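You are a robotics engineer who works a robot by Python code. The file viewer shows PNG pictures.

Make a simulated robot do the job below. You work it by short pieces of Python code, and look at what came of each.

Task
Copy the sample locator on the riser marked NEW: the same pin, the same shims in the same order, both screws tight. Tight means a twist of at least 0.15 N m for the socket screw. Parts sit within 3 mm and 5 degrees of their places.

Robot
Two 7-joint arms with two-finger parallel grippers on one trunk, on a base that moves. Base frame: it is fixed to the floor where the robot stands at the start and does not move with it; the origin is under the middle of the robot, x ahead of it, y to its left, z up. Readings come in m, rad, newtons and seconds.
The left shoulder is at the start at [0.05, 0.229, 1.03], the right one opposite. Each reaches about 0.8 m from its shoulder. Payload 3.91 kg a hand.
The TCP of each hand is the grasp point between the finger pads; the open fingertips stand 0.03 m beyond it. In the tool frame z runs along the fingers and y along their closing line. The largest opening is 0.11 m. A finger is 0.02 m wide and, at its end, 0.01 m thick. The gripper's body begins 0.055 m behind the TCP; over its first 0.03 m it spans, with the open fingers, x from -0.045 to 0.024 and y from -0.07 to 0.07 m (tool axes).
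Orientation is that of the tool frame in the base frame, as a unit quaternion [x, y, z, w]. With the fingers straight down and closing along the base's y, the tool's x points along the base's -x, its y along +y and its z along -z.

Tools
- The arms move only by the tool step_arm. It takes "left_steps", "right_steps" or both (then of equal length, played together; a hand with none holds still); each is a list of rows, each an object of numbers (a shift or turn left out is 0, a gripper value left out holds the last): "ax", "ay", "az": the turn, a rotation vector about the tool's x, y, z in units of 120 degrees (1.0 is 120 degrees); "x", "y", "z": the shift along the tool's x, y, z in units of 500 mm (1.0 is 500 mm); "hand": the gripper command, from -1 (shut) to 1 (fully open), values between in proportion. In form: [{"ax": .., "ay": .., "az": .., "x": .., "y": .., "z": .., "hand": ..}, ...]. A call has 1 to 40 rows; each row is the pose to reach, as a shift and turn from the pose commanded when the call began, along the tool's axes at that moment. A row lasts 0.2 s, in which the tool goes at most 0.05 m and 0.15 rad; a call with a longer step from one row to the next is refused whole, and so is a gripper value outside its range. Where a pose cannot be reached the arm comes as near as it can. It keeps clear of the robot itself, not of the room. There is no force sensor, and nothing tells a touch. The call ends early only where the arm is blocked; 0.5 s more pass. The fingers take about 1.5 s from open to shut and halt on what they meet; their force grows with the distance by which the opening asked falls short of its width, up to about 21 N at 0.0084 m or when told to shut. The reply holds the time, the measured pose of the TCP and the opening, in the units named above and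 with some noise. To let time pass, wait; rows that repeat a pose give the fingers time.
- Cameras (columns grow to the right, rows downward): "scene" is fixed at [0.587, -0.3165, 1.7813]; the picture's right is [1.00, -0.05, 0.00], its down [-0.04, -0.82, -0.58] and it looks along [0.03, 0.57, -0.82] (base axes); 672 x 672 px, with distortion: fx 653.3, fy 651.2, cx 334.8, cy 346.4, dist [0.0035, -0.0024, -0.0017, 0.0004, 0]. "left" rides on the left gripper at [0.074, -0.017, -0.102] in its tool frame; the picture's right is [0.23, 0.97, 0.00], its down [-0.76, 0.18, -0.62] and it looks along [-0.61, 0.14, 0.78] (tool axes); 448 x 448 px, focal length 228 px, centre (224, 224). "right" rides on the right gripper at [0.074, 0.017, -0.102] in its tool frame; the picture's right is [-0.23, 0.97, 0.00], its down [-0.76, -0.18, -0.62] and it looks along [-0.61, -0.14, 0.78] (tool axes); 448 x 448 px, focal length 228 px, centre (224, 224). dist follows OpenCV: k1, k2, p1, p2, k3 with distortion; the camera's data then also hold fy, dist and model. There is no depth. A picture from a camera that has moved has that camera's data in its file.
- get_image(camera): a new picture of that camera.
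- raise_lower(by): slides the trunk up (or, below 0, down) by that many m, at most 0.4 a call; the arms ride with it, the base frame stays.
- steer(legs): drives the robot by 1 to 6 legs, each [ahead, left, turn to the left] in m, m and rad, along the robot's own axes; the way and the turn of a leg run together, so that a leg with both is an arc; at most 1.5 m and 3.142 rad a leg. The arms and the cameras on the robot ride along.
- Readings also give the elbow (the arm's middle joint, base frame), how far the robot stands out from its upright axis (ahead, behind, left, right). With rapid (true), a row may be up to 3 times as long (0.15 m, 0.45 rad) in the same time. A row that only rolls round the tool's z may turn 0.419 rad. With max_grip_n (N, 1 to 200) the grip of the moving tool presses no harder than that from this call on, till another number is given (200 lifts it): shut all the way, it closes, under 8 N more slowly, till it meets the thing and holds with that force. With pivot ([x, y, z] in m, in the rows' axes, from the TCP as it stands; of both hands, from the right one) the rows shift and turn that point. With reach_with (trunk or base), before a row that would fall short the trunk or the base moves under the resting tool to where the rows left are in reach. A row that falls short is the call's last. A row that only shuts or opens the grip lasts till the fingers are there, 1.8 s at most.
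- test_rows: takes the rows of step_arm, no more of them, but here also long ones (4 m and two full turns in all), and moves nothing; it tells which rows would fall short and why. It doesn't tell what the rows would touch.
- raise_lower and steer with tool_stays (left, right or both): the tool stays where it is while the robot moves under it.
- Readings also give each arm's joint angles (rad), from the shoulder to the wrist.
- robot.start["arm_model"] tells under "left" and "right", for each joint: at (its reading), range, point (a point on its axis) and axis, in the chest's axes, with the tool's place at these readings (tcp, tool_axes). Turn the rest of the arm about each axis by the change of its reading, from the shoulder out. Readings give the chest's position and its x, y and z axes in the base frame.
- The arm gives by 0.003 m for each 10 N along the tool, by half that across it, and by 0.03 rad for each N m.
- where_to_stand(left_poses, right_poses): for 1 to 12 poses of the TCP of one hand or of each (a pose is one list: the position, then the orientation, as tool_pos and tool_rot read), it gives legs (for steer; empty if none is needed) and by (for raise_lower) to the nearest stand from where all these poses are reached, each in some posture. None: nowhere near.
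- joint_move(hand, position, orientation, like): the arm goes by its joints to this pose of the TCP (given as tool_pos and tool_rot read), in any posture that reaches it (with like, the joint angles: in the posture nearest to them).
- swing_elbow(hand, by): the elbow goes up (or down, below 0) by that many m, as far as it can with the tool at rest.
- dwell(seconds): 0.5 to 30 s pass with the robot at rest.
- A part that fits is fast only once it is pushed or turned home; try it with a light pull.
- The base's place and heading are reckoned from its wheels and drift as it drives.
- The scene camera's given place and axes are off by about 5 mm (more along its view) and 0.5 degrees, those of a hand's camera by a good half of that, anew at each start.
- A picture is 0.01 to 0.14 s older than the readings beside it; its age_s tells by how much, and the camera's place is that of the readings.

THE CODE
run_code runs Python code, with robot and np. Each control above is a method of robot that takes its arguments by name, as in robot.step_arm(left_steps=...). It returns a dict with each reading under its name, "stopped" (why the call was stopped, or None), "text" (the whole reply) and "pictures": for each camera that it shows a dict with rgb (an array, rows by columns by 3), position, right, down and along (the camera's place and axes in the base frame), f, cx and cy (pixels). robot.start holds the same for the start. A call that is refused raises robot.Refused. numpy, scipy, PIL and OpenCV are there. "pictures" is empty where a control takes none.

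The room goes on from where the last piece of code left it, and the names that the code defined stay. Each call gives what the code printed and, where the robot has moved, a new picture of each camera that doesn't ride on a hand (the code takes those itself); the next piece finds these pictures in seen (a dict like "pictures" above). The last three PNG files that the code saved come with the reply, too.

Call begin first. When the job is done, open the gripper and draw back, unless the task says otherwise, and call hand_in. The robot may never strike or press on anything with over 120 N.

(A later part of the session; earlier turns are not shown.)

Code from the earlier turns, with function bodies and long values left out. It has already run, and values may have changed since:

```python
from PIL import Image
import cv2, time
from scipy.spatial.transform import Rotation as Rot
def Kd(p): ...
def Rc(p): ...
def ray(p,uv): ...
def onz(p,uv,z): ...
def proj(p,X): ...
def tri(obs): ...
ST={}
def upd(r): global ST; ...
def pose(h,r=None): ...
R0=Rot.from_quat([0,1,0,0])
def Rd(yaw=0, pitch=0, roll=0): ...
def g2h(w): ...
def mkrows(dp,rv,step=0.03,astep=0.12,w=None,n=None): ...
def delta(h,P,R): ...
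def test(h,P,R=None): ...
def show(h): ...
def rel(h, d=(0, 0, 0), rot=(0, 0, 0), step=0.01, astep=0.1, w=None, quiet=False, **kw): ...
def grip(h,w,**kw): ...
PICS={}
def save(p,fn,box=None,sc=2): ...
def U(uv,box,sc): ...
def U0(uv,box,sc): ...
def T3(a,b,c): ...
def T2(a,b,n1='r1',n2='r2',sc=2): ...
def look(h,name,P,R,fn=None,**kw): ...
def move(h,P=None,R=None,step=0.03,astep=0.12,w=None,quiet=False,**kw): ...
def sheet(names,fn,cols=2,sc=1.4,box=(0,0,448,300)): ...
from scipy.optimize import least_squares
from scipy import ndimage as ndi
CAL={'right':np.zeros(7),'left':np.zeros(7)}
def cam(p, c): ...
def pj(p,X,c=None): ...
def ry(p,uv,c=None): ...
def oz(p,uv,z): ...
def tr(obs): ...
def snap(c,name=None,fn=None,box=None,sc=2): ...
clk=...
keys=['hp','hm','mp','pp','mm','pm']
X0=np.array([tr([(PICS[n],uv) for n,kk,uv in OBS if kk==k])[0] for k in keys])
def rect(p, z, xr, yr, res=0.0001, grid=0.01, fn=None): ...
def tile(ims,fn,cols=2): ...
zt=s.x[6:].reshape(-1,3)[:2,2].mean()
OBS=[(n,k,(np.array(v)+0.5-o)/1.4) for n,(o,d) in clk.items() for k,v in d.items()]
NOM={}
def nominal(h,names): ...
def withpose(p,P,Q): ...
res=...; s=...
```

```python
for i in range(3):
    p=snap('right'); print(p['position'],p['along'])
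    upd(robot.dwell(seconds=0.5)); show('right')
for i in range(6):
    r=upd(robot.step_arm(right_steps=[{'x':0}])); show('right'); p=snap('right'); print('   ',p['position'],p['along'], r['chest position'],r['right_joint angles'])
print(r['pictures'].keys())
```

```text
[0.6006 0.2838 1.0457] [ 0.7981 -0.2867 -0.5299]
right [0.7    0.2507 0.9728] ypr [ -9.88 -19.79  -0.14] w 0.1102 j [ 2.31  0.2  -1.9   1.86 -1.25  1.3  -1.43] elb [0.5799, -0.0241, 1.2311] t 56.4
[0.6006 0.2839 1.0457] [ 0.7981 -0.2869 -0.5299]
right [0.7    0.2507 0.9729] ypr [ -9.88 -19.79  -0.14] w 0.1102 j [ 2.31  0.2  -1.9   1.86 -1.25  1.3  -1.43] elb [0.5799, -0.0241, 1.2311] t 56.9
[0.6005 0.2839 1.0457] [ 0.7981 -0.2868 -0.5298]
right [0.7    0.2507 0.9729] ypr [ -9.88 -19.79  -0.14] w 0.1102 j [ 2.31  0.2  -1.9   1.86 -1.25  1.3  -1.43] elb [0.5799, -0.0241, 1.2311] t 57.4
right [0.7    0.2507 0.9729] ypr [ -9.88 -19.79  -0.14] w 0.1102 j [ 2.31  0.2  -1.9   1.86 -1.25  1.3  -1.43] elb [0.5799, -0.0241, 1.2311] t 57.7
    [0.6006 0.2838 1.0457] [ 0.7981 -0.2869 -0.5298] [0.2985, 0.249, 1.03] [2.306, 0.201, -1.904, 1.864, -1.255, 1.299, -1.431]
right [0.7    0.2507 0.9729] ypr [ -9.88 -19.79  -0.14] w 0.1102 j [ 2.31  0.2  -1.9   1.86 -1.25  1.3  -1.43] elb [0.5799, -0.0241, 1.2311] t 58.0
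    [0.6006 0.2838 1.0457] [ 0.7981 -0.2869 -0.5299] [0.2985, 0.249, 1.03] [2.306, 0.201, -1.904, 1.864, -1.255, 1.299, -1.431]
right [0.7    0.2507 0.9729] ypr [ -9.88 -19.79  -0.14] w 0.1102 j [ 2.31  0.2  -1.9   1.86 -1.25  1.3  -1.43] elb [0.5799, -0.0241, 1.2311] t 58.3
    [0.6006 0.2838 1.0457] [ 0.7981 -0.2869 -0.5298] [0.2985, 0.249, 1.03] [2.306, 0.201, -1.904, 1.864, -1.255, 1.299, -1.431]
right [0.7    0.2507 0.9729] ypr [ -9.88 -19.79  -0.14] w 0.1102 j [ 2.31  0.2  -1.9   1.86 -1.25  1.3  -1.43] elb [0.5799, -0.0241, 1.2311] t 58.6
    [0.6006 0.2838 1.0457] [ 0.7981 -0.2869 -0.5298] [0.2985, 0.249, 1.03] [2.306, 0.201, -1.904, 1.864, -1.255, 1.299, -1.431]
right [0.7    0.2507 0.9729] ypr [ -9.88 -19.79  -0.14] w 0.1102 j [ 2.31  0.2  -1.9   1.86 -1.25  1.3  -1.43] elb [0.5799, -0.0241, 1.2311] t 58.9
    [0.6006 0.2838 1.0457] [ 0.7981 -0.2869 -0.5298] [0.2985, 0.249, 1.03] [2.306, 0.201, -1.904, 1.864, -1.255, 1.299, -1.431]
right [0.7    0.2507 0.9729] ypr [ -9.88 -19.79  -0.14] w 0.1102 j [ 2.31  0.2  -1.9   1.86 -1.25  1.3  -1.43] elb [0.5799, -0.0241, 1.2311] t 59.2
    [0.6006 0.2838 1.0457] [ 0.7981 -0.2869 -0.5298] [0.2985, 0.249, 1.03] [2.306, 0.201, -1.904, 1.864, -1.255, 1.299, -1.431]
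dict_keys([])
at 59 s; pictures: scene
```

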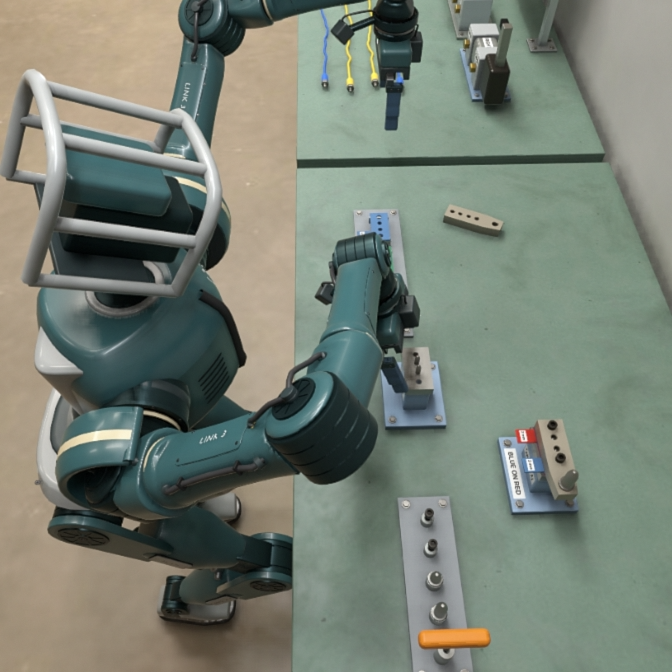

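```python
seq=[('n3',[0.74,0.22,1.0],Rd(55,0)),('n1',[0.72,0.22,0.98],Rd(0,0)),('n2',[0.69,0.22,0.97],Rd(0,22)),('n4',[0.74,0.23,0.98],Rd(-60,0)),('n5',[0.74,0.23,0.99],Rd(-120,0)),('n6',[0.73,0.23,0.99],Rd(-180,0)),('n7',[0.74,0.25,1.06],Rd(-90,0)),('n8',[0.78,0.20,1.0],Rd(0,0)),('n9',[0.72,0.22,1.0],Rd(0,0,25)),('n10',[0.72,0.27,1.0],Rd(0,0,-20)),('n11',[0.75,0.27,0.99],Rd(-90,20,0)),('n12',[0.70,0.25,0.975],Rd(-10,20,0))]
def campose(p):
    t,m=NOM[p['cam']];Q=Rot.from_matrix(Rc(p))*m.inv();return p['position']-Q.apply(t),Q
C={};P,Q=pose('right',PICS['n3']['st']);C['n3']=(P,Q)
for (a,_,_),(b,Pt,Qt) in zip(seq[:-1],seq[1:]):
    p,q=pose('right',PICS[a]['st']);P=P+Q.apply(q.inv().apply(np.array(Pt)-p));Q=Q*q.inv()*Qt;C[b]=(P,Q)
# global rigid fit
def app(x,P,Q): 
    G=Rot.from_rotvec(x[3:]);c0=np.array([0.73,0.24,1.0]);return G.apply(P-c0)+c0+x[:3],G*Q
def rs(x):
    o=[]
    for n in C:
        P,Q=app(x,*C[n])
        for p,q in (pose('right',PICS[n]['st']),campose(PICS[n])): o+=[(p-P)*1000,(q*Q.inv()).as_rotvec()*300]
    return np.concatenate(o)
s=least_squares(rs,np.zeros(6));print(s.x)
for n,row in zip(C,s.fun.reshape(-1,12)): print(n,np.round(row,1))
C={n:app(s.x,*C[n]) for n in C}
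def avgpose(L,w=None):
    return np.average([l[0] for l in L],0,weights=w),Rot.concatenate([l[1] for l in L]).mean(w)
for mode in ('cmd','avg2','avg3'):
    PP={}
    for n in clk:
        L=[C[n],pose('right',PICS[n]['st']),campose(PICS[n])]
        PP[n]=withpose(PICS[n],*avgpose({'cmd':L[:1],'avg2':L[1:],'avg3':L}[mode]))
    s=least_squares(res,np.r_[np.zeros(6),X0.ravel()]);print(mode,s.x[:6],'\n',s.x[6:].reshape(-1,3),np.std(s.fun))
```

```text
[-0.0001 -0.0003 -0.      0.0043  0.0019  0.0018]
n3 [ 0.1  0.3  0.1 -1.3 -0.6 -0.6 -1.2  0.9  1.2 -1.  -0.1 -0.2]
n1 [-0.5 -0.4 -0.4  0.5  0.   0.  -1.8  0.2 -0.3 -0.5 -0.2 -0.2]
n2 [ 0.3 -0.2  0.4 -0.2  1.1  0.5 -1.   1.1 -1.2  0.7  1.2  0.6]
n4 [ 0.3  0.8 -0.5  0.5 -1.3 -0.3  1.5 -0.5 -0.6  0.4 -1.2 -0. ]
n5 [ 0.8  0.3 -0.1  0.7 -0.5 -0.3 -0.1  0.3  0.4  0.6 -0.1 -0.1]
n6 [-0.   0.1  0.5  0.1 -0.5  0.3 -0.9 -0.4 -0.1  0.1  0.8  0.2]
n7 [-0.9 -0.   0.  -1.2  0.8 -0.5 -0.7 -0.6 -0.3 -0.9  0.7 -0.9]
n8 [ 0.5 -0.   0.  -0.6  0.8 -0.5  0.3 -1.2 -1.7 -0.1  1.3 -0.3]
n9 [ 2.4 -0.6 -1.2  0.9 -0.3  0.3  1.4  0.5  0.4  1.4 -0.   0.3]
n10 [-0.1  0.1  1.2  1.1 -1.   0.8  0.1 -0.4  0.6  0.5 -0.2  0.6]
n11 [ 0.   0.2  1.2 -0.4 -0.7 -0.1 -0.3 -0.1  1.  -0.1 -0.9  0.4]
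n12 [ 0.   0.8 -1.  -0.8  0.5  0.3  0.1 -1.   0.3 -1.4  0.5 -0.2]
cmd [-0.0091 -0.001   0.0071  0.0031 -0.     -0.0052] 
 [[0.7328 0.2775 0.9099]
 [0.7324 0.2257 0.9106]
 [0.6956 0.3021 0.8356]
 [0.7707 0.302  0.835 ]
 [0.6947 0.2009 0.8364]
 [0.77   0.2009 0.8369]] 0.7068283362170236
avg2 [-0.0056  0.0029  0.0059  0.0022  0.0003 -0.0053] 
 [[0.7326 0.2776 0.9093]
 [0.7323 0.2257 0.9096]
 [0.6952 0.3024 0.8342]
 [0.7709 0.3025 0.8347]
 [0.6945 0.2005 0.8345]
 [0.77   0.2006 0.8353]] 0.6042362830237246
avg3 [-0.0068  0.0016  0.0063  0.0025  0.0002 -0.0052] 
 [[0.7327 0.2775 0.9095]
 [0.7324 0.2257 0.91  ]
 [0.6953 0.3023 0.8347]
 [0.7708 0.3023 0.8348]
 [0.6945 0.2006 0.8352]
 [0.77   0.2007 0.8359]] 0.5256192053009523
at 59 s; pictures: none, as the robot has not moved
```

```python
CAL['right']=np.r_[s.x[:6],0]
PPr=dict(PP)
def seg(a,b,n=12,m=0.08):
    a=np.array(a,float);b=np.array(b,float);t=np.linspace(m,1-m,n)[:,None]
    return a+(b-a)*t,np.tile((b-a)/np.linalg.norm(b-a),(n,1))
def circ(c,r,n=16,a0=0,a1=2*np.pi):
    t=np.linspace(a0,a1,n,endpoint=False)
    return np.array(c)+r*np.stack([np.cos(t),np.sin(t),0*t],1),np.stack([-np.sin(t),np.cos(t),0*t],1)
def poly(P,n=12):
    return cat([seg(P[i],P[(i+1)%len(P)],n) for i in range(len(P))])
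def cat(L): return np.concatenate([l[0] for l in L]),np.concatenate([l[1] for l in L])
def rectm(a,b,z,n=12): return poly([(-a/2,-b/2,z),(a/2,-b/2,z),(a/2,b/2,z),(-a/2,b/2,z)],n)
def place(M,c,yaw):
    R=Rot.from_euler('z',yaw) if np.isscalar(yaw) else yaw
    return R.apply(M[0])+c,R.apply(M[1])
def edges(p,M,rng=2.5,c=None,thr=6,img=None):
    X,T=M;uv=pj(p,X,c);t=pj(p,X+T*1e-4,c)-uv;t/=np.linalg.norm(t,axis=1)[:,None];nn=np.stack([-t[:,1],t[:,0]],1)
    if img is None:
        if 'fl' not in p: p['fl']=ndi.gaussian_filter(p['rgb'].astype(np.float32),(0.5,0.5,0))
        img=p['fl']
    s=np.arange(-rng-0.5,rng+0.51,0.25)
    prof=0
    for k in (-0.7,0,0.7):
        G=(uv[:,None]+nn[:,None]*s[None,:,None]+t[:,None]*k-0.5).astype(np.float32)
        prof=prof+cv2.remap(img,G[...,0],G[...,1],cv2.INTER_CUBIC)/3
    if prof.ndim==2: prof=prof[...,None]
    g=np.linalg.norm(prof[:,4:]-prof[:,:-4],axis=2);sc=s[2:-2]
    i=np.argmax(g*np.exp(-(sc/(1.5*rng))**2),1);N=len(i)
    # climb to the local maximum
    for _ in range(3):
        j=np.clip(i,1,len(sc)-2);a,b,d=g[range(N),j-1],g[range(N),j],g[range(N),j+1];i=np.where((a>b)&(a>=d),j-1,np.where(d>b,j+1,j))
    j=np.clip(i,1,len(sc)-2);a,b,d=g[range(N),j-1],g[range(N),j],g[range(N),j+1]
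    off=sc[j]+0.25*0.5*(a-d)/np.minimum(a-2*b+d,-1e-6)
    ok=(i==j)&(b>=a)&(b>=d)&(b>thr)&(uv.min(1)>4)&(uv.max(1)<444)
    return uv+nn*np.where(ok,off,0)[:,None],nn,ok*np.minimum(b/25,1)
def over(p,Ms,box,sc=4,c=None,pts=None):
    im=np.array(Image.fromarray(p['rgb']).crop(box).resize((int((box[2]-box[0])*sc),int((box[3]-box[1])*sc)),Image.BICUBIC))
    cols=[(255,0,255),(255,255,0),(0,255,255),(0,255,0)]
    for k,M in enumerate(Ms):
        X=M[0] if isinstance(M,tuple) else M
        for u in (pj(p,X,c)-box[:2])*sc-0.5:
            if abs(u).max()<5000: cv2.circle(im,(int(round(u[0])),int(round(u[1]))),1,cols[k%4],-1)
    return im
def risermodel(g):
    cx,cy,z,yaw,a,b,sp,r,dz,a2,b2=g
    return place(cat([rectm(a,b,0,14),circ((0,sp,0),r),circ((0,-sp,0),r),rectm(a2,b2,-dz,14)]),np.array([cx,cy,z]),yaw)
g=np.array([0.7325,0.2516,0.9097,-0.008,0.044,0.080,0.026,0.0045,0.078,0.096,0.122])
names=list(clk)
def adj(p,d):
    P,Q=campose(p);return withpose(p,P+d[:3],Rot.from_rotvec(d[3:])*Q)
def bundle(PPd,g,c,gfree=True,D=None):
    names=list(PPd);D=np.zeros((len(names),6)) if D is None else D
    base={n:campose(PPd[n]) for n in names}
    for rng in (3,2.5,2,1.5):
        E={n:edges(adj(PPd[n],D[i]),risermodel(g),rng,c) for i,n in enumerate(names)}
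        def f(x):
            cc=np.r_[x[:6],0];M=risermodel(x[6:17]);DD=x[17:].reshape(-1,6);o=[]
            for i,n in enumerate(names):
                P,Q=base[n];e,nn,w=E[n];d=DD[i]
                r=((pj(withpose(PPd[n],P+d[:3],Rot.from_rotvec(d[3:])*Q),M[0],cc)-e)*nn).sum(1)/0.3
                o.append(w*np.sign(r)*np.sqrt(np.log1p(r*r))*0.7)
            return np.concatenate(o+[(DD/np.array([.0004]*3+[.0012]*3)).ravel(),x[:3]/0.005,x[3:6]/0.004]+([] if gfree else [(x[10:17]-g[4:])/1e-5]))
        s=least_squares(f,np.r_[c[:6],g,D.ravel()],x_scale=1e-3,max_nfev=15)
        c=np.r_[s.x[:6],0];g=s.x[6:17];D=s.x[17:].reshape(-1,6)
    cov=np.linalg.inv(s.jac.T@s.jac);print('sd',np.sqrt(np.diag(cov))[:10])
    return c,g,D
t0=time.time();c,g,D=bundle(PPr,g,CAL['right']);print(time.time()-t0,c,g);print(D*1000)
tile([over(adj(PPr[n],D[i]),[risermodel(g)],(130,0,350,220),2.5,c) for i,n in enumerate(names)][:9],'a.png',3)
```

```text
sd [0.0009 0.0014 0.0015 0.0003 0.0004 0.0007 0.0002 0.0002 0.0006 0.0021]
8.032897710800171 [-0.005   0.005   0.0037  0.0022  0.0003 -0.0046  0.    ] [0.7327 0.2514 0.9098 0.0008 0.0438 0.0797 0.0259 0.0045 0.0767 0.0989 0.1248]
[[-0.2877 -0.477   0.2082 -0.4515  0.0809 -0.0805]
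 [ 0.0097  0.1366  0.0634  0.6403 -0.9016 -0.1212]
 [ 0.3105 -0.4684 -0.3123 -0.6657 -0.2427  0.2949]
 [-0.1447 -0.4551  0.0539 -0.5665 -0.1868  0.0232]
 [-0.0094  0.4864  0.2042 -0.5096  0.066  -0.0252]
 [ 0.4033  0.2668  0.167   0.8203 -0.7169 -0.3625]
 [-0.1318  0.1829 -0.3041 -0.4945  0.0783  0.1106]
 [ 0.5022 -0.7661 -0.0334 -1.3334 -0.0665 -0.2727]
 [ 0.1668  0.293   0.232   0.1876 -0.4784 -0.2233]
 [-0.3043  0.3614 -0.1253  0.4472 -0.2158 -0.2221]
 [-0.7035  0.069  -0.261  -0.2483 -0.2078  0.1275]
 [ 0.1896  0.3723  0.1076 -0.9492 -0.1349  0.4615]]
at 59 s; pictures: a.png
```

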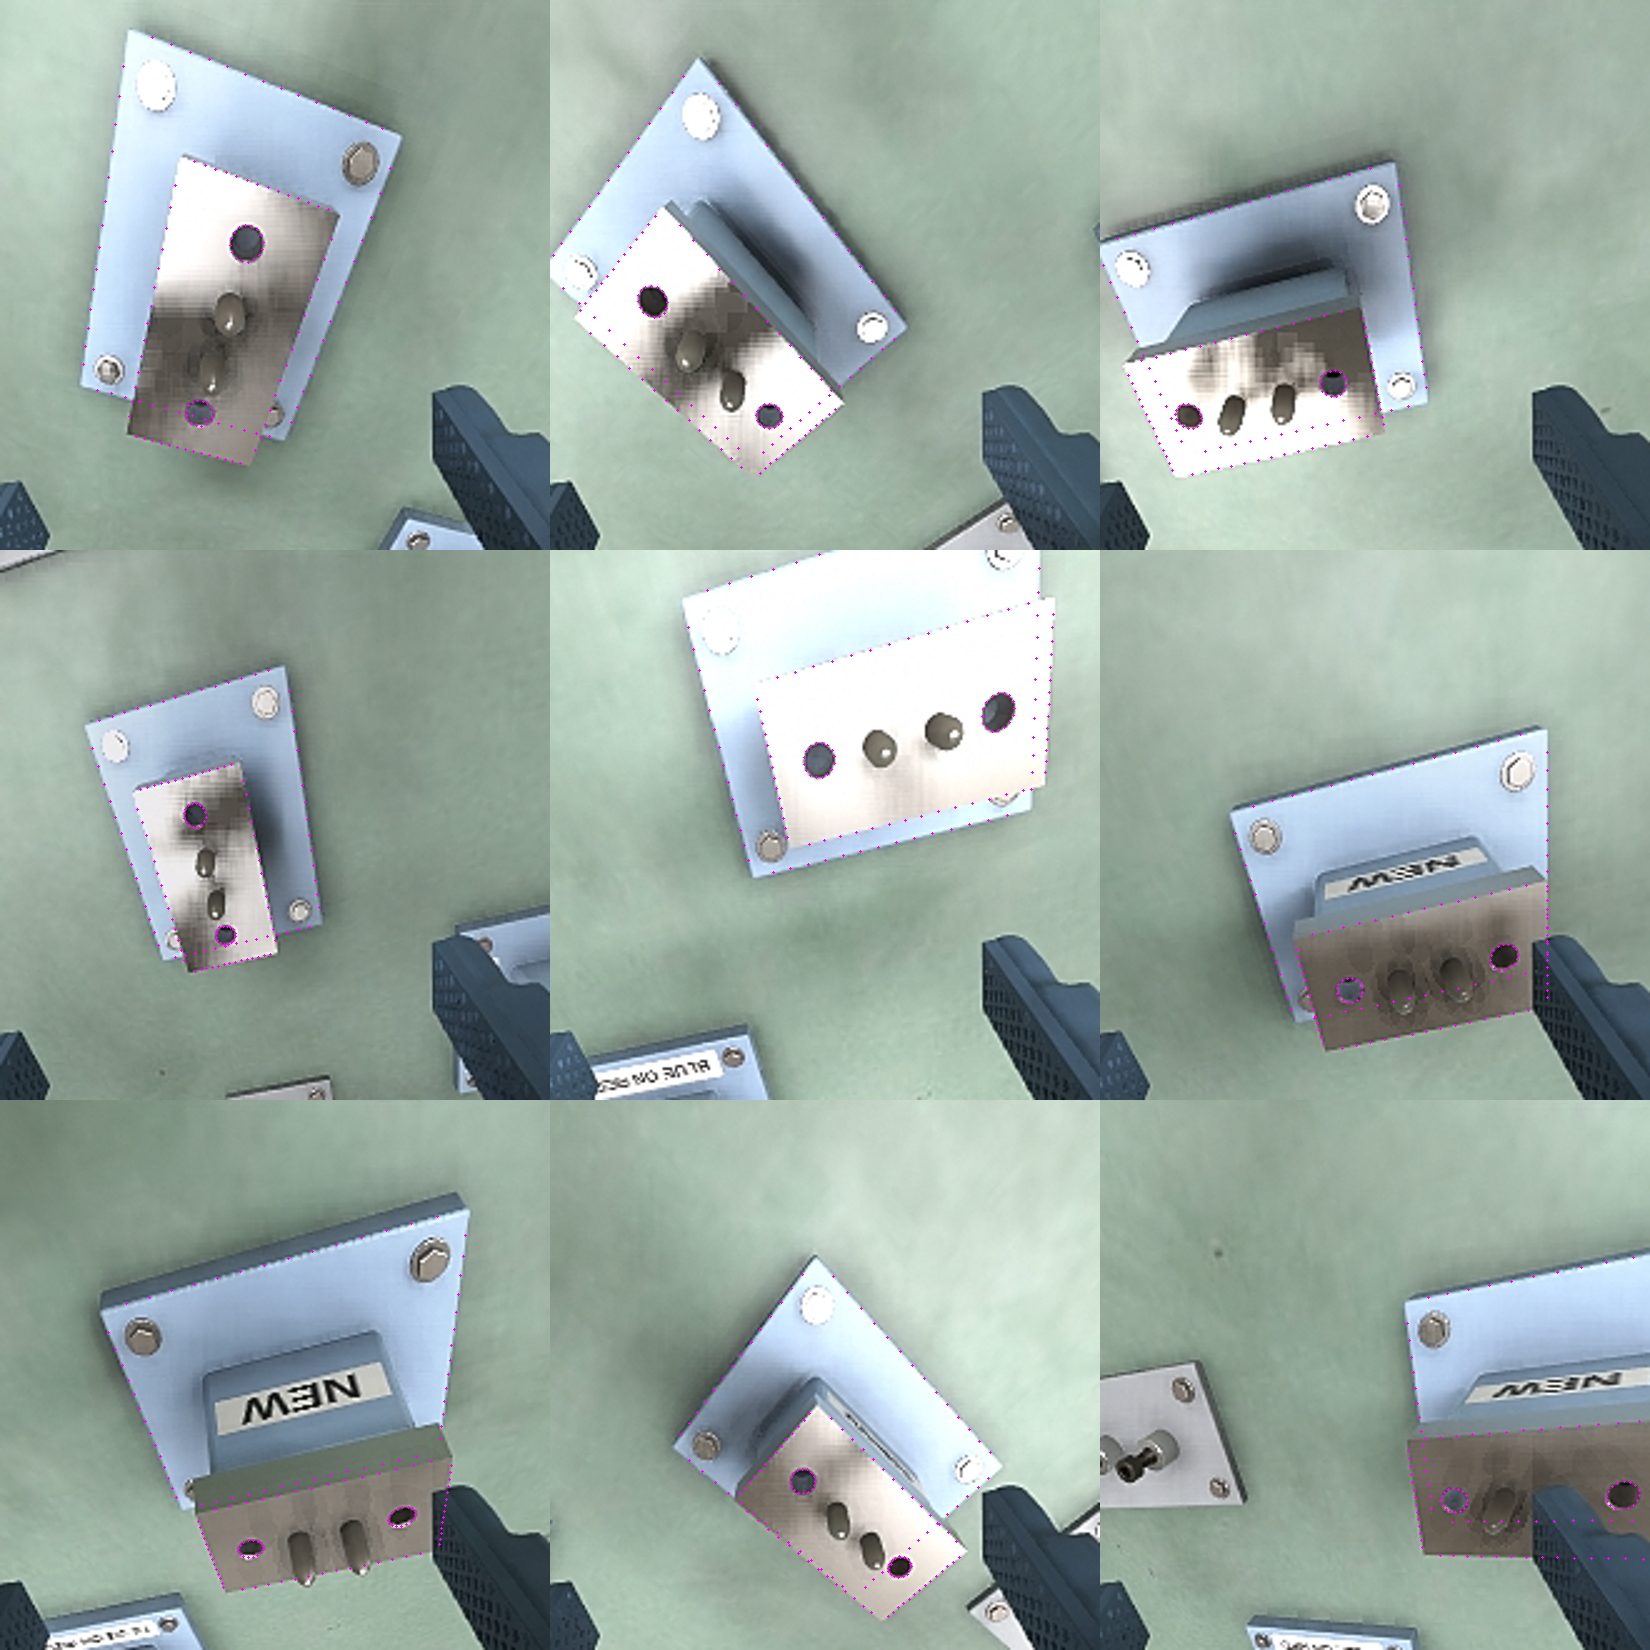

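```python
CAL['right']=c.copy(); G=g.copy()
for i,n in enumerate(names): PICS[n+'a']=adj(PPr[n],D[i])
print('dowel tips')
CMD={}
def setcmd(h): CMD[h]=pose(h)
setcmd('left');setcmd('right')
def run(h,rows,**kw):
    r=upd(robot.step_arm(**{h+'_steps':rows},**kw))
    L=rows[-1];P,Q=CMD[h]
    CMD[h]=(P+Q.apply(np.array([L.get(k,0) for k in 'xyz'])*0.5),Q*Rot.from_rotvec(np.array([L.get(k,0) for k in ('ax','ay','az')])*np.radians(120)))
    ex=[l for l in r['text'].split('\n') if not any(l.startswith(k) for k in ('clock','left_','right_','trunk','robot x','stands','chest')) and 'joints allow' not in l]
    if ex: print(ex)
    if r.get('stopped') or np.linalg.norm(pose(h)[0]-CMD[h][0])>0.012:
        print('cmd reset; off',pose(h)[0]-CMD[h][0]); setcmd(h)
    return r
def show(h):
    p,q=pose(h); e=(q*R0.inv()).as_euler('ZYX',degrees=True)
    print(h,p,'ypr',np.round(e,2),'w',ST[h+'_grip_width'],'| err mm',np.round((p-CMD[h][0])*1000,1),'deg',np.round(np.degrees((q*CMD[h][1].inv()).as_rotvec()),1),'j',np.round(ST[h+'_joint angles'],2))
def delta(h,P,R):
    p,q=CMD[h]
    if R is None: R=q
    if P is None: P=p
    return q.inv().apply(np.array(P)-p),(q.inv()*R).as_rotvec()
def move(h,P=None,R=None,step=0.03,astep=0.12,w=None,quiet=False,free=True,hold=1,**kw):
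    dp,rv=delta(h,P,R)
    rows=mkrows(dp,rv,step,astep,w); rows+= [rows[-1]]*hold
    assert len(rows)<=40,len(rows)
    r=run(h,rows,**kw)
    if not quiet: show(h)
    if free and (np.linalg.norm(dp)>0.02 or np.linalg.norm(rv)>0.2): CMD[h]=avgpose([CMD[h],pose(h)],[0.75,0.25])
    return r
def rel(h,d=(0,0,0),rot=(0,0,0),step=0.005,astep=0.1,**kw):
    p,q=CMD[h]
    return move(h,p+np.array(d),Rot.from_rotvec(np.radians(rot))*q,step,astep,free=False,**kw)
def grip(h,w,**kw):
    r=run(h,[{'hand':g2h(w)}],**kw); show(h); return r
def snap(c,name=None,fn=None,box=None,sc=2,free=True):
    p=robot.get_image(camera=c)['pictures'][c]
    p['st']=ST; p['cam']=c; p['cmd']=CMD.get(c)
    if c in NOM:
        p['rawpose']=campose(p)
        p=withpose(p,*avgpose([p['rawpose'],pose(c)]+([CMD[c]] if free else [])))
    if name: PICS[name]=p
    if fn: save(p,fn,box,sc)
    return p
def look(h,name,P,R,fn=None,**kw):
    move(h,P,R,hold=3,**kw)
    return snap(h,name,fn)
move('right',[0.70,0.2,1.03],Rd(0,0))
look('right','r1',[0.73,0.0,1.0],Rd(0,0))
look('right','r3',[0.72,0.0,0.93],Rd(0,0))
look('right','r2',[0.68,-0.03,0.93],Rd(0,30))
move('right',[0.66,-0.06,1.06],Rd(0,0))
look('right','r4',[0.72,-0.13,1.05],Rd(0,0))
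look('right','r5',[0.62,-0.15,1.0],Rd(0,25))
sheet(['r1','r3','r2','r4','r5'],'a.png',2,1.8)
```

```text
dowel tips
right [0.7    0.1987 1.0317] ypr [ 0.23 -0.    0.34] w 0.1102 | err mm [ 0.  -1.3  1.7] deg [0.3 0.  0.2] j [ 2.24  0.39 -1.78  1.68 -0.96  1.57 -1.92]
right [0.73   0.0002 1.0003] ypr [ 0.11 -0.    0.23] w 0.1102 | err mm [0.  0.2 0.3] deg [0.2 0.  0.1] j [ 2.22  0.9  -1.9   1.79 -1.15  1.67 -2.3 ]
right [ 0.7212 -0.0002  0.9292] ypr [ 0.   -0.11  0.  ] w 0.1102 | err mm [ 1.2 -0.2 -0.8] deg [ 0.  -0.1  0. ] j [ 2.14  0.96 -1.98  1.92 -1.25  1.52 -2.25]
right [ 0.679  -0.0311  0.9311] ypr [  0.29 -30.02  -0.2 ] w 0.1102 | err mm [-1.  -1.1  1.1] deg [-0.2 -0.   0.2] j [ 2.22  1.37 -1.97  2.44 -1.77  1.38 -2.06]
right [ 0.6574 -0.0626  1.0592] ypr [-0.11 -0.23  0.  ] w 0.1102 | err mm [-2.6 -2.6 -0.8] deg [ 0.  -0.2 -0.1] j [ 2.43  1.13 -1.86  1.9  -1.07  1.91 -2.33]
right [ 0.7194 -0.1298  1.0484] ypr [-0.23 -0.11  0.11] w 0.1102 | err mm [-0.6  0.2 -1.6] deg [ 0.1 -0.1 -0.2] j [ 2.35  1.11 -1.92  1.62 -1.22  1.9  -2.63]
right [ 0.62   -0.1495  1.0008] ypr [ -0.25 -24.96   0.05] w 0.1102 | err mm [0.  0.5 0.8] deg [ 0.   0.  -0.2] j [ 2.46  1.73 -1.79  2.28 -1.48  1.79 -2.57]
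at 70 s; pictures: scene, a.png
```

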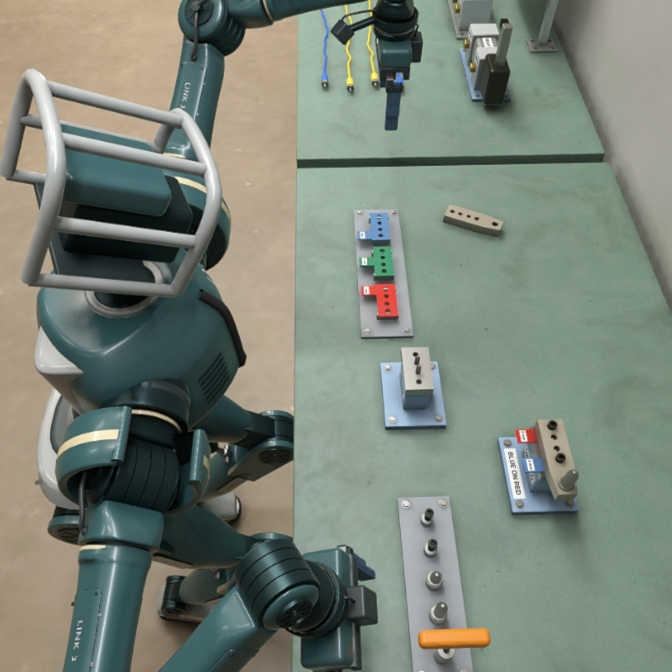

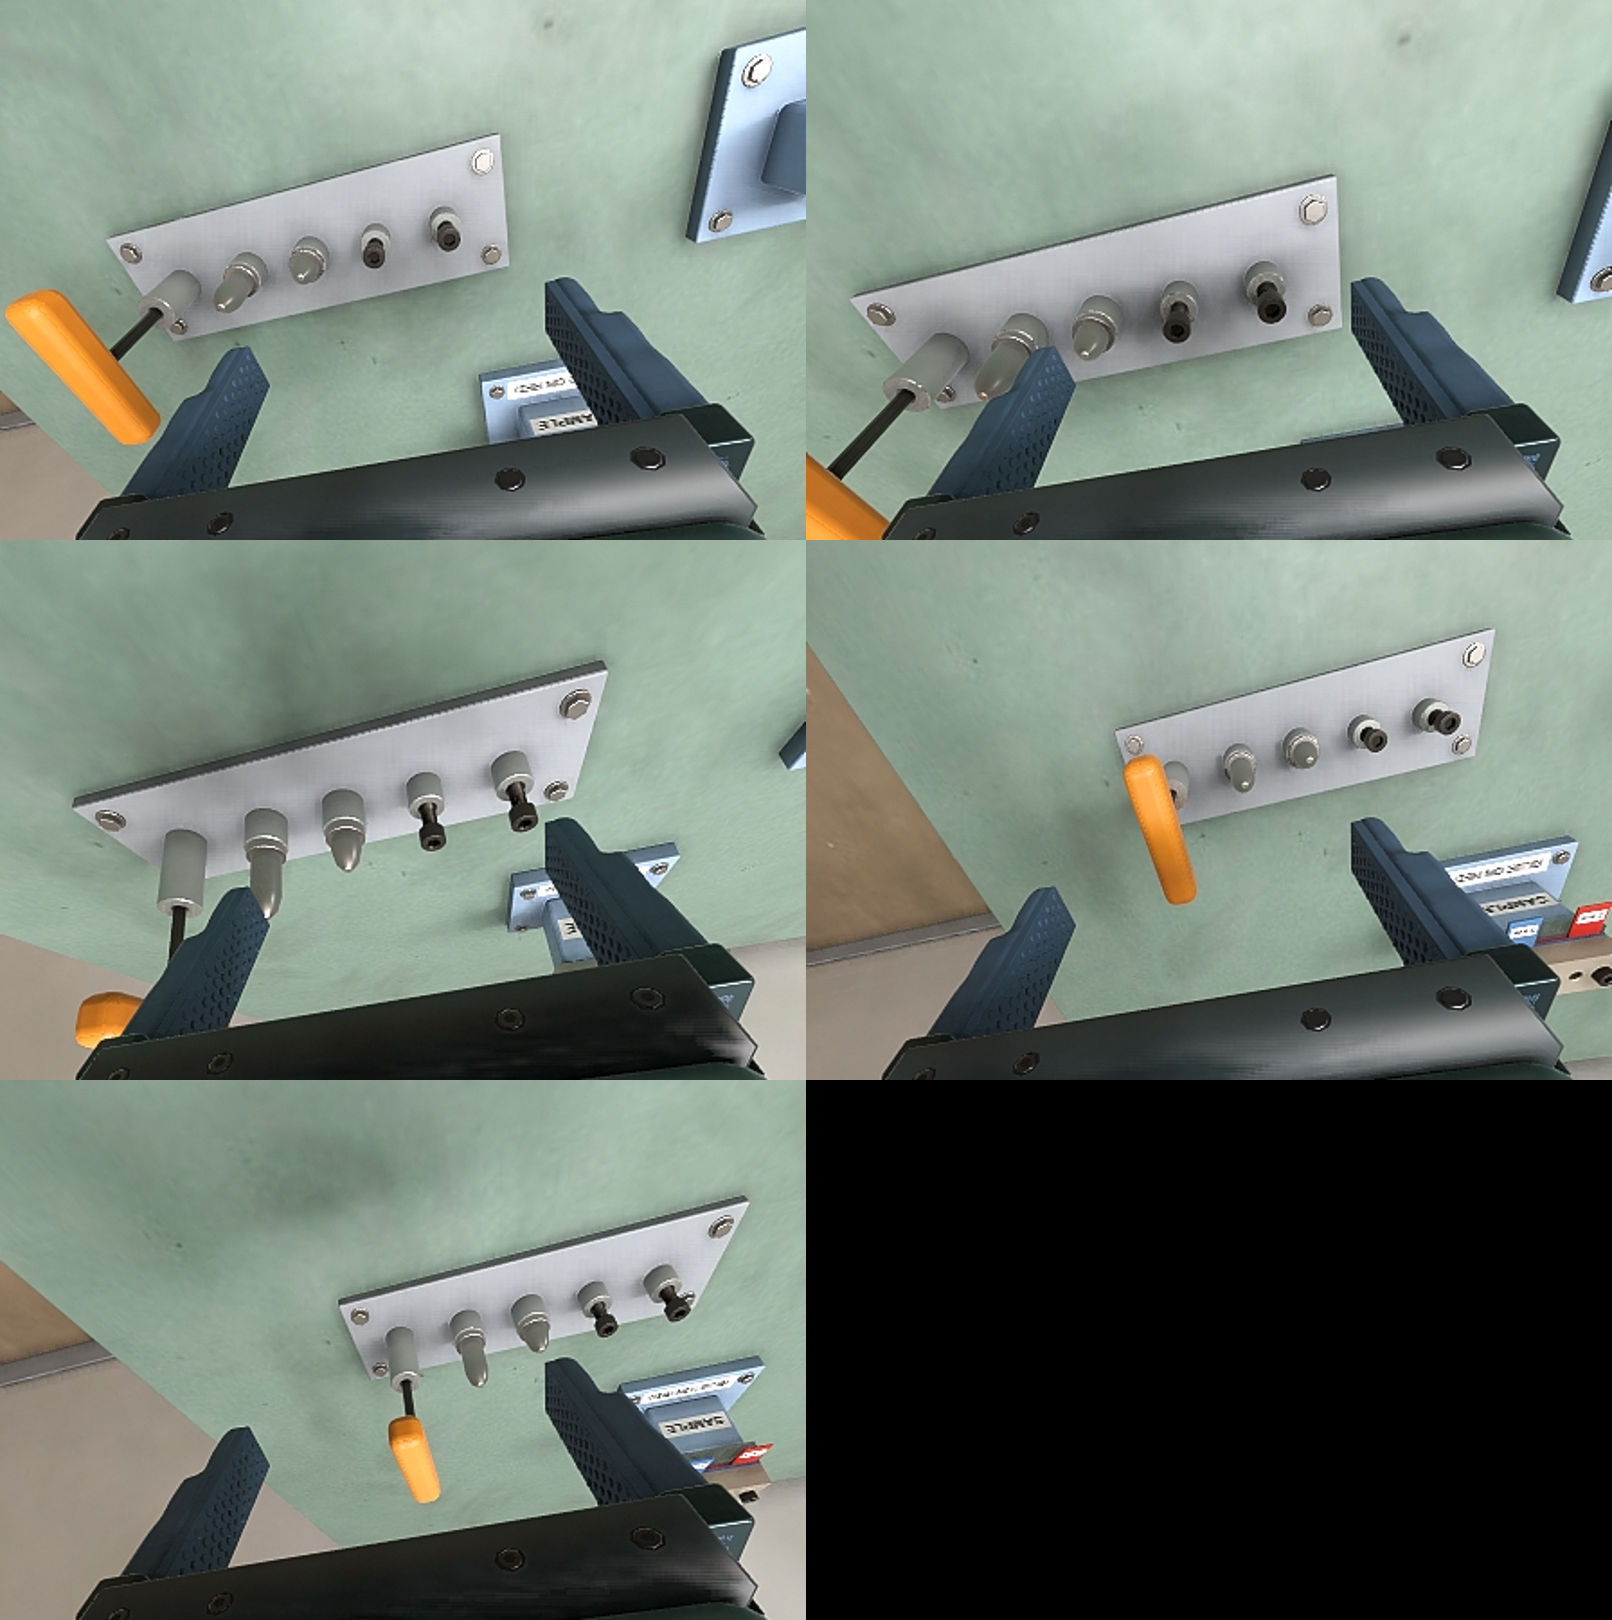

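```python
def rectv(p,x,yr,zr,res=0.0001,grid=0.01,axis='x'):
    zs=np.arange(zr[1],zr[0],-res)-res/2; ys=np.arange(yr[1],yr[0],-res)-res/2
    Y,Z=np.meshgrid(ys,zs); P=np.stack([np.full(Z.size,x),Y.ravel(),Z.ravel()],1)
    if axis=='y': P=P[:,[1,0,2]]
    uv=(pj(p,P)-0.5).astype(np.float32).reshape(*Z.shape,2)
    im=cv2.remap(p['rgb'],uv[...,0],uv[...,1],cv2.INTER_CUBIC)
    for z in np.arange(np.ceil(zr[0]/grid),zr[1]/grid)*grid:
        v=int(round((zr[1]-z)/res)); cv2.putText(im,'%.0f'%(z*1000),(0,v),0,0.4,(255,255,0),1)
        for y in np.arange(np.ceil(yr[0]/grid),yr[1]/grid)*grid:
            cv2.drawMarker(im,(int(round((yr[1]-y)/res)),v),(255,0,255),cv2.MARKER_CROSS,7,1)
    for y in np.arange(np.ceil(yr[0]/grid),yr[1]/grid)*grid:
        cv2.putText(im,'%.0f'%(y*1000),(int(round((yr[1]-y)/res))-10,12),0,0.4,(255,255,0),1)
    return im
def S(uv,i,cols=2,sc=1.8,w=806,h=540): return (np.array(uv)+0.5-[(i%cols)*w,(i//cols)*h])/sc
N=['r1','r3','r2','r4','r5']
for nm,L in dict(s1=[(449,238),(1272,310),(524,823),(1449,721),(678,1312)],s2=[(374,257),(1177,330),(432,843),(1377,741),(607,1328)],
   lt=[(221,307),(984,396),None,(1244,787),(480,1385)],st=[(302,276),(1087,356),(348,869),(1310,761),(540,1351)],kh=[(154,311),(907,395),(179,907),None,(406,1382)]).items():
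    print(nm,tr([(PICS[N[i]],S(uv,i)) for i,uv in enumerate(L) if uv]))
tile([rectv(PICS[n],0.7325,(-0.18,0.05),(0.82,0.9),0.00016) for n in ('r2','r5')]+[rectv(PICS['s2'],0.912,(-0.03,0.2),(0.9,0.99),0.00016)],'a.png',1)
tile([rectv(PICS['n2a'],0.7327,(0.2,0.3),(0.89,0.95),0.00012),rectv(PICS['n12a'],0.7327,(0.2,0.3),(0.89,0.95),0.00012)],'b.png')
```

```text
s1 (array([0.7328, 0.0292, 0.8646]), [[-1.3, 0.7], [-0.3, -0.9], [0.1, -1.1], [0.2, 1.1], [1.4, -0.1]])
s2 (array([ 0.7335, -0.0156,  0.8642]), [[-1.2, 0.6], [-0.0, -0.3], [0.4, -1.2], [0.0, 0.4], [0.8, 0.2]])
lt (array([ 0.7341, -0.1058,  0.8871]), [[-0.6, 0.8], [0.5, -0.4], [0.2, -0.3], [0.1, -0.3]])
st (array([ 0.7342, -0.0602,  0.869 ]), [[-1.2, 1.7], [-0.2, -0.7], [0.2, -0.6], [-0.0, 0.2], [1.2, -0.8]])
kh (array([ 0.7327, -0.1552,  0.8721]), [[0.1, 0.9], [0.1, -1.2], [-0.3, 0.3], [0.2, -0.1]])
at 70 s; pictures: a.png, b.png
```

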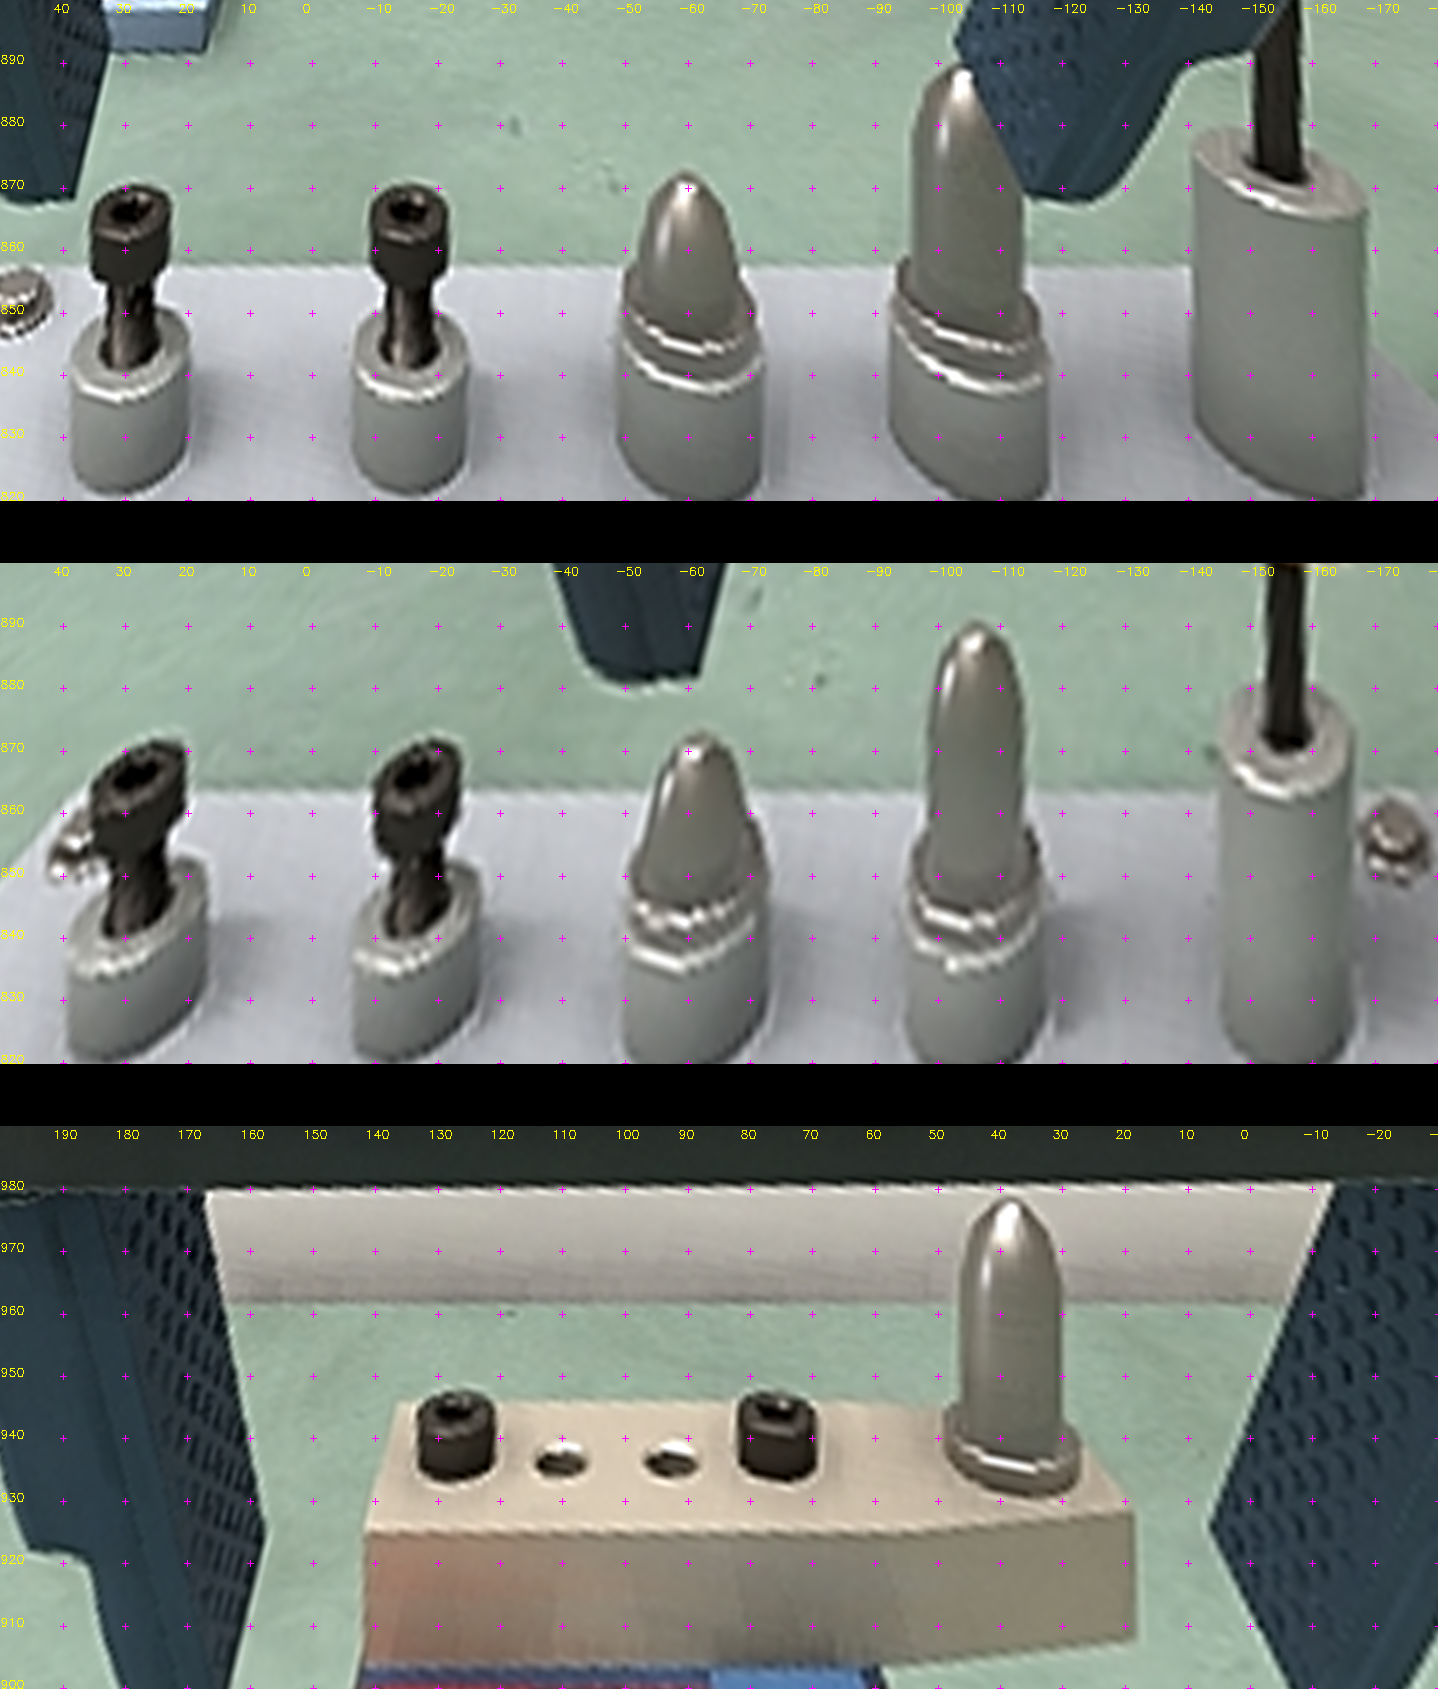

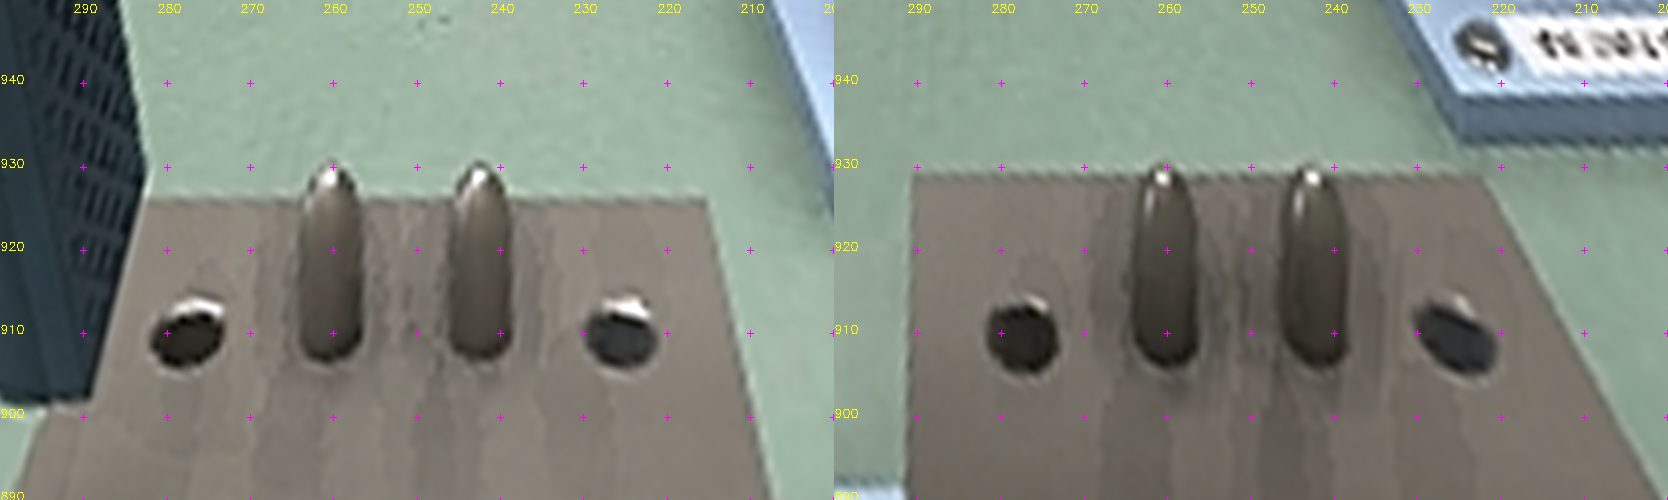

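```python
move('right',[0.62,-0.12,1.08],Rd(0,0))
move('left',[0.72,0.45,1.05],Rd(0,0))
LN=[]
for i,(P,R) in enumerate([([0.72,0.27,0.99],Rd(0,0)),([0.69,0.27,0.975],Rd(0,22)),([0.78,0.28,1.0],Rd(0,0)),([0.72,0.28,1.0],Rd(0,0,-20)),([0.72,0.24,1.0],Rd(0,0,15)),([0.74,0.27,1.0],Rd(-45,0)),([0.74,0.26,0.99],Rd(60,0)),([0.75,0.24,0.99],Rd(90,20)),([0.74,0.26,0.99],Rd(120,0)),([0.73,0.26,0.99],Rd(170,0)),([0.74,0.26,1.06],Rd(90,0)),([0.72,0.27,0.99],Rd(0,0))]):
    t=test('left',P,R)
    if 'every row' not in t: print(i,t); continue
    look('left','l%d'%i,P,R);LN.append('l%d'%i)
sheet(LN,'a.png',3,1.2)
```

```text
right [ 0.6186 -0.1196  1.0787] ypr [-0.11 -0.   -0.23] w 0.1102 | err mm [-1.4  0.4 -1.3] deg [-0.2 -0.  -0.1] j [ 2.8   1.26 -2.17  1.91 -1.04  2.01 -2.48]
left [0.7195 0.4518 1.0498] ypr [ 0.23 -0.    0.11] w 0.11 | err mm [-0.5  1.8 -0.2] deg [0.1 0.  0.2] j [-0.62  2.46  0.97  1.73  2.26 -1.57  0.82]
0 left hand would fall short: row 2, 3, 4 (row 2: joint 1, 2 at its end (1 is at the shoulder); short by 0.007 m and 0.0 rad; another posture of the arm reaches the last pose; with reach_with the robot looks for a place from which the rows are in reach)
1 left hand would fall short: row 3, 4 (row 3: joint 2 at its end (1 is at the shoulder); short by 0.027 m and 0.052 rad; another posture of the arm reaches the last pose; with reach_with the robot looks for a place from which the rows are in reach)
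2 left hand would fall short: row 2, 3, 4 (row 2: joint 2 at its end (1 is at the shoulder); short by 0.019 m and 0.0 rad; another posture of the arm reaches the last pose; with reach_with the robot looks for a place from which the rows are in reach)
3 left hand would fall short: row 2, 3, 4 (row 2: joint 2 at its end (1 is at the shoulder); short by 0.028 m and 0.052 rad; another posture of the arm reaches the last pose; with reach_with the robot looks for a place from which the rows are in reach)
4 left hand would fall short: row 3, 4, 5 (row 3: joint 1, 2 at its end (1 is at the shoulder); short by 0.016 m and 0.017 rad; another posture of the arm reaches the last pose; with reach_with the robot looks for a place from which the rows are in reach)
5 left hand would fall short: row 3, 4, 5, 6 (row 3: joint 2 at its end (1 is at the shoulder); short by 0.012 m and 0.052 rad; another posture of the arm reaches the last pose; with reach_with the robot looks for a place from which the rows are in reach)
6 left hand would fall short: row 4, 5, 6, 7 (row 4: joint 2 at its end (1 is at the shoulder); short by 0.031 m and 0.14 rad; another posture of the arm reaches the last pose; with reach_with the robot looks for a place from which the rows are in reach)
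7 left hand would fall short: row 4, 5, 6, 7, 8, 9, 10, 11 (row 4: joint 2 at its end (1 is at the shoulder); short by 0.013 m and 0.087 rad; another posture of the arm reaches the last pose; with reach_with the robot looks for a place from which the rows are in reach)
8 left hand would fall short: row 7, 8, 9, 10, 11, 12, 13, 14 (row 7: joint 2 at its end (1 is at the shoulder); short by 0.016 m and 0.14 rad; another posture of the arm reaches the last pose; with reach_with the robot looks for a place from which the rows are in reach)
9 left hand would fall short: row 9, 10, 11, 12, 13, 14, 15, 16, 17, 18, 19, 20 (row 9: joint 2 at its end (1 is at the shoulder); short by 0.005 m and 0.052 rad; another posture of the arm reaches the last pose; with reach_with the robot looks for a place from which the rows are in reach)
10 left hand would fall short: row 5, 6, 7, 8, 9, 10, 11 (row 5: joint 2 at its end (1 is at the shoulder); short by 0.015 m and 0.122 rad; another posture of the arm reaches the last pose; with reach_with the robot looks for a place from which the rows are in reach)
11 left hand would fall short: row 2, 3, 4 (row 2: joint 1, 2 at its end (1 is at the shoulder); short by 0.007 m and 0.0 rad; another posture of the arm reaches the last pose; with reach_with the robot looks for a place from which the rows are in reach)
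Traceback (most recent call last):
  File "code20", line 9, in <module>
    sheet(LN,'a.png',3,1.2)
    ~~~~~^^^^^^^^^^^^^^^^^^
  File "code11", line 25, in sheet
    w,h=int(ims[0].width*sc),int(ims[0].height*sc)
            ~~~^^^
IndexError: list index out of range
at 74 s; pictures: scene
```

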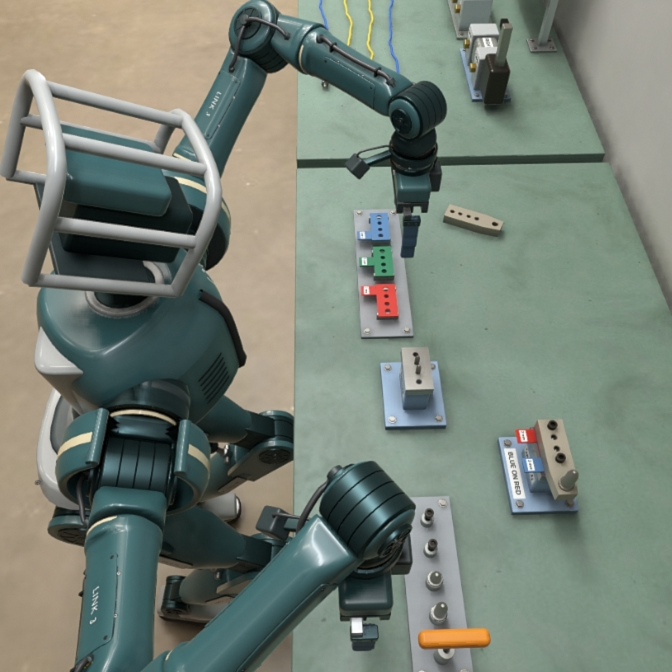

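```python
AM=robot.start['arm_model']
def fk(h,q,pts=False):
    m=AM[h];R=np.eye(3);t=np.zeros(3);J=[]
    for i in range(7):
        a=np.array(m['axis'][i]);p=np.array(m['point'][i]);J.append(R@p+t)
        Ri=Rot.from_rotvec(a/np.linalg.norm(a)*(q[i]-m['at'][i])).as_matrix()
        t=R@(p-Ri@p)+t;R=R@Ri
    ch=np.array(ST['chest position']);A=np.array(ST['chest axes']).T
    P=ch+A@(R@np.array(m['tcp'])+t);Q=Rot.from_matrix(A@R@np.array(m['tool_axes']).T)
    return (P,Q,[ch+A@j for j in J]) if pts else (P,Q)
def ik(h,P,Q,q0):
    rg=np.array(AM[h]['range'])
    def f(q):
        p,r=fk(h,q);return np.r_[(p-P)*100,(r*Q.inv()).as_rotvec()*30,(q-q0)*0.03]
    s=least_squares(f,np.clip(q0,rg[:,0]+.06,rg[:,1]-.06),bounds=(rg[:,0]+0.05,rg[:,1]-0.05));return s.x,np.linalg.norm(s.fun[:6])
for h in ('left','right'):
    P,Q=fk(h,ST[h+'_joint angles']);print(P-pose(h)[0],(Q*pose(h)[1].inv()).as_rotvec())
for sg6 in (1,-1):
  for sg5 in (1,-1):
    for q7 in (1.9,-1.2):
        q,e=ik('left',np.array([0.72,0.42,1.08]),Rd(0,0),np.array([2.24,0.39,1.78,1.68,0.96*sg5,1.57*sg6,q7]));print(q,round(e,3),fk('left',q,True)[2][3])
```

```text
[-0.0001 -0.0004  0.0001] [-0.0008 -0.0001  0.0001]
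[ 0.0007 -0.0011  0.0018] [ 0.0014  0.0014 -0.0002]
[ 2.628  -0.3514  2.5156  1.3086  0.6304  1.7016  2.6854] 9.339 [0.5082 0.3817 1.2794]
[ 2.628  -0.3514  2.5156  1.3086  0.6304  1.7016  2.6854] 9.339 [0.5082 0.3817 1.2794]
[ 2.628  -0.3514  2.5156  1.3086  0.6304  1.7016  2.6854] 9.339 [0.5082 0.3817 1.2794]
[ 2.628  -0.3514  2.5156  1.3086  0.6304  1.7016  2.6854] 9.339 [0.5082 0.3817 1.2794]
[ 2.628  -0.3514  2.5156  1.3086  0.6304  1.7016  2.6853] 9.339 [0.5082 0.3817 1.2794]
[ 2.4833 -0.291   2.5156  0.907   2.8123 -1.9571 -0.5513] 34.366 [0.5456 0.3998 1.258 ]
[ 2.628  -0.3514  2.5156  1.3086  0.6304  1.7016  2.6853] 9.339 [0.5082 0.3817 1.2794]
[ 2.6279 -0.3514  2.5156  1.3083 -2.511  -1.7019 -0.4561] 9.339 [0.5082 0.3817 1.2793]
at 74 s; pictures: none, as the robot has not moved
```

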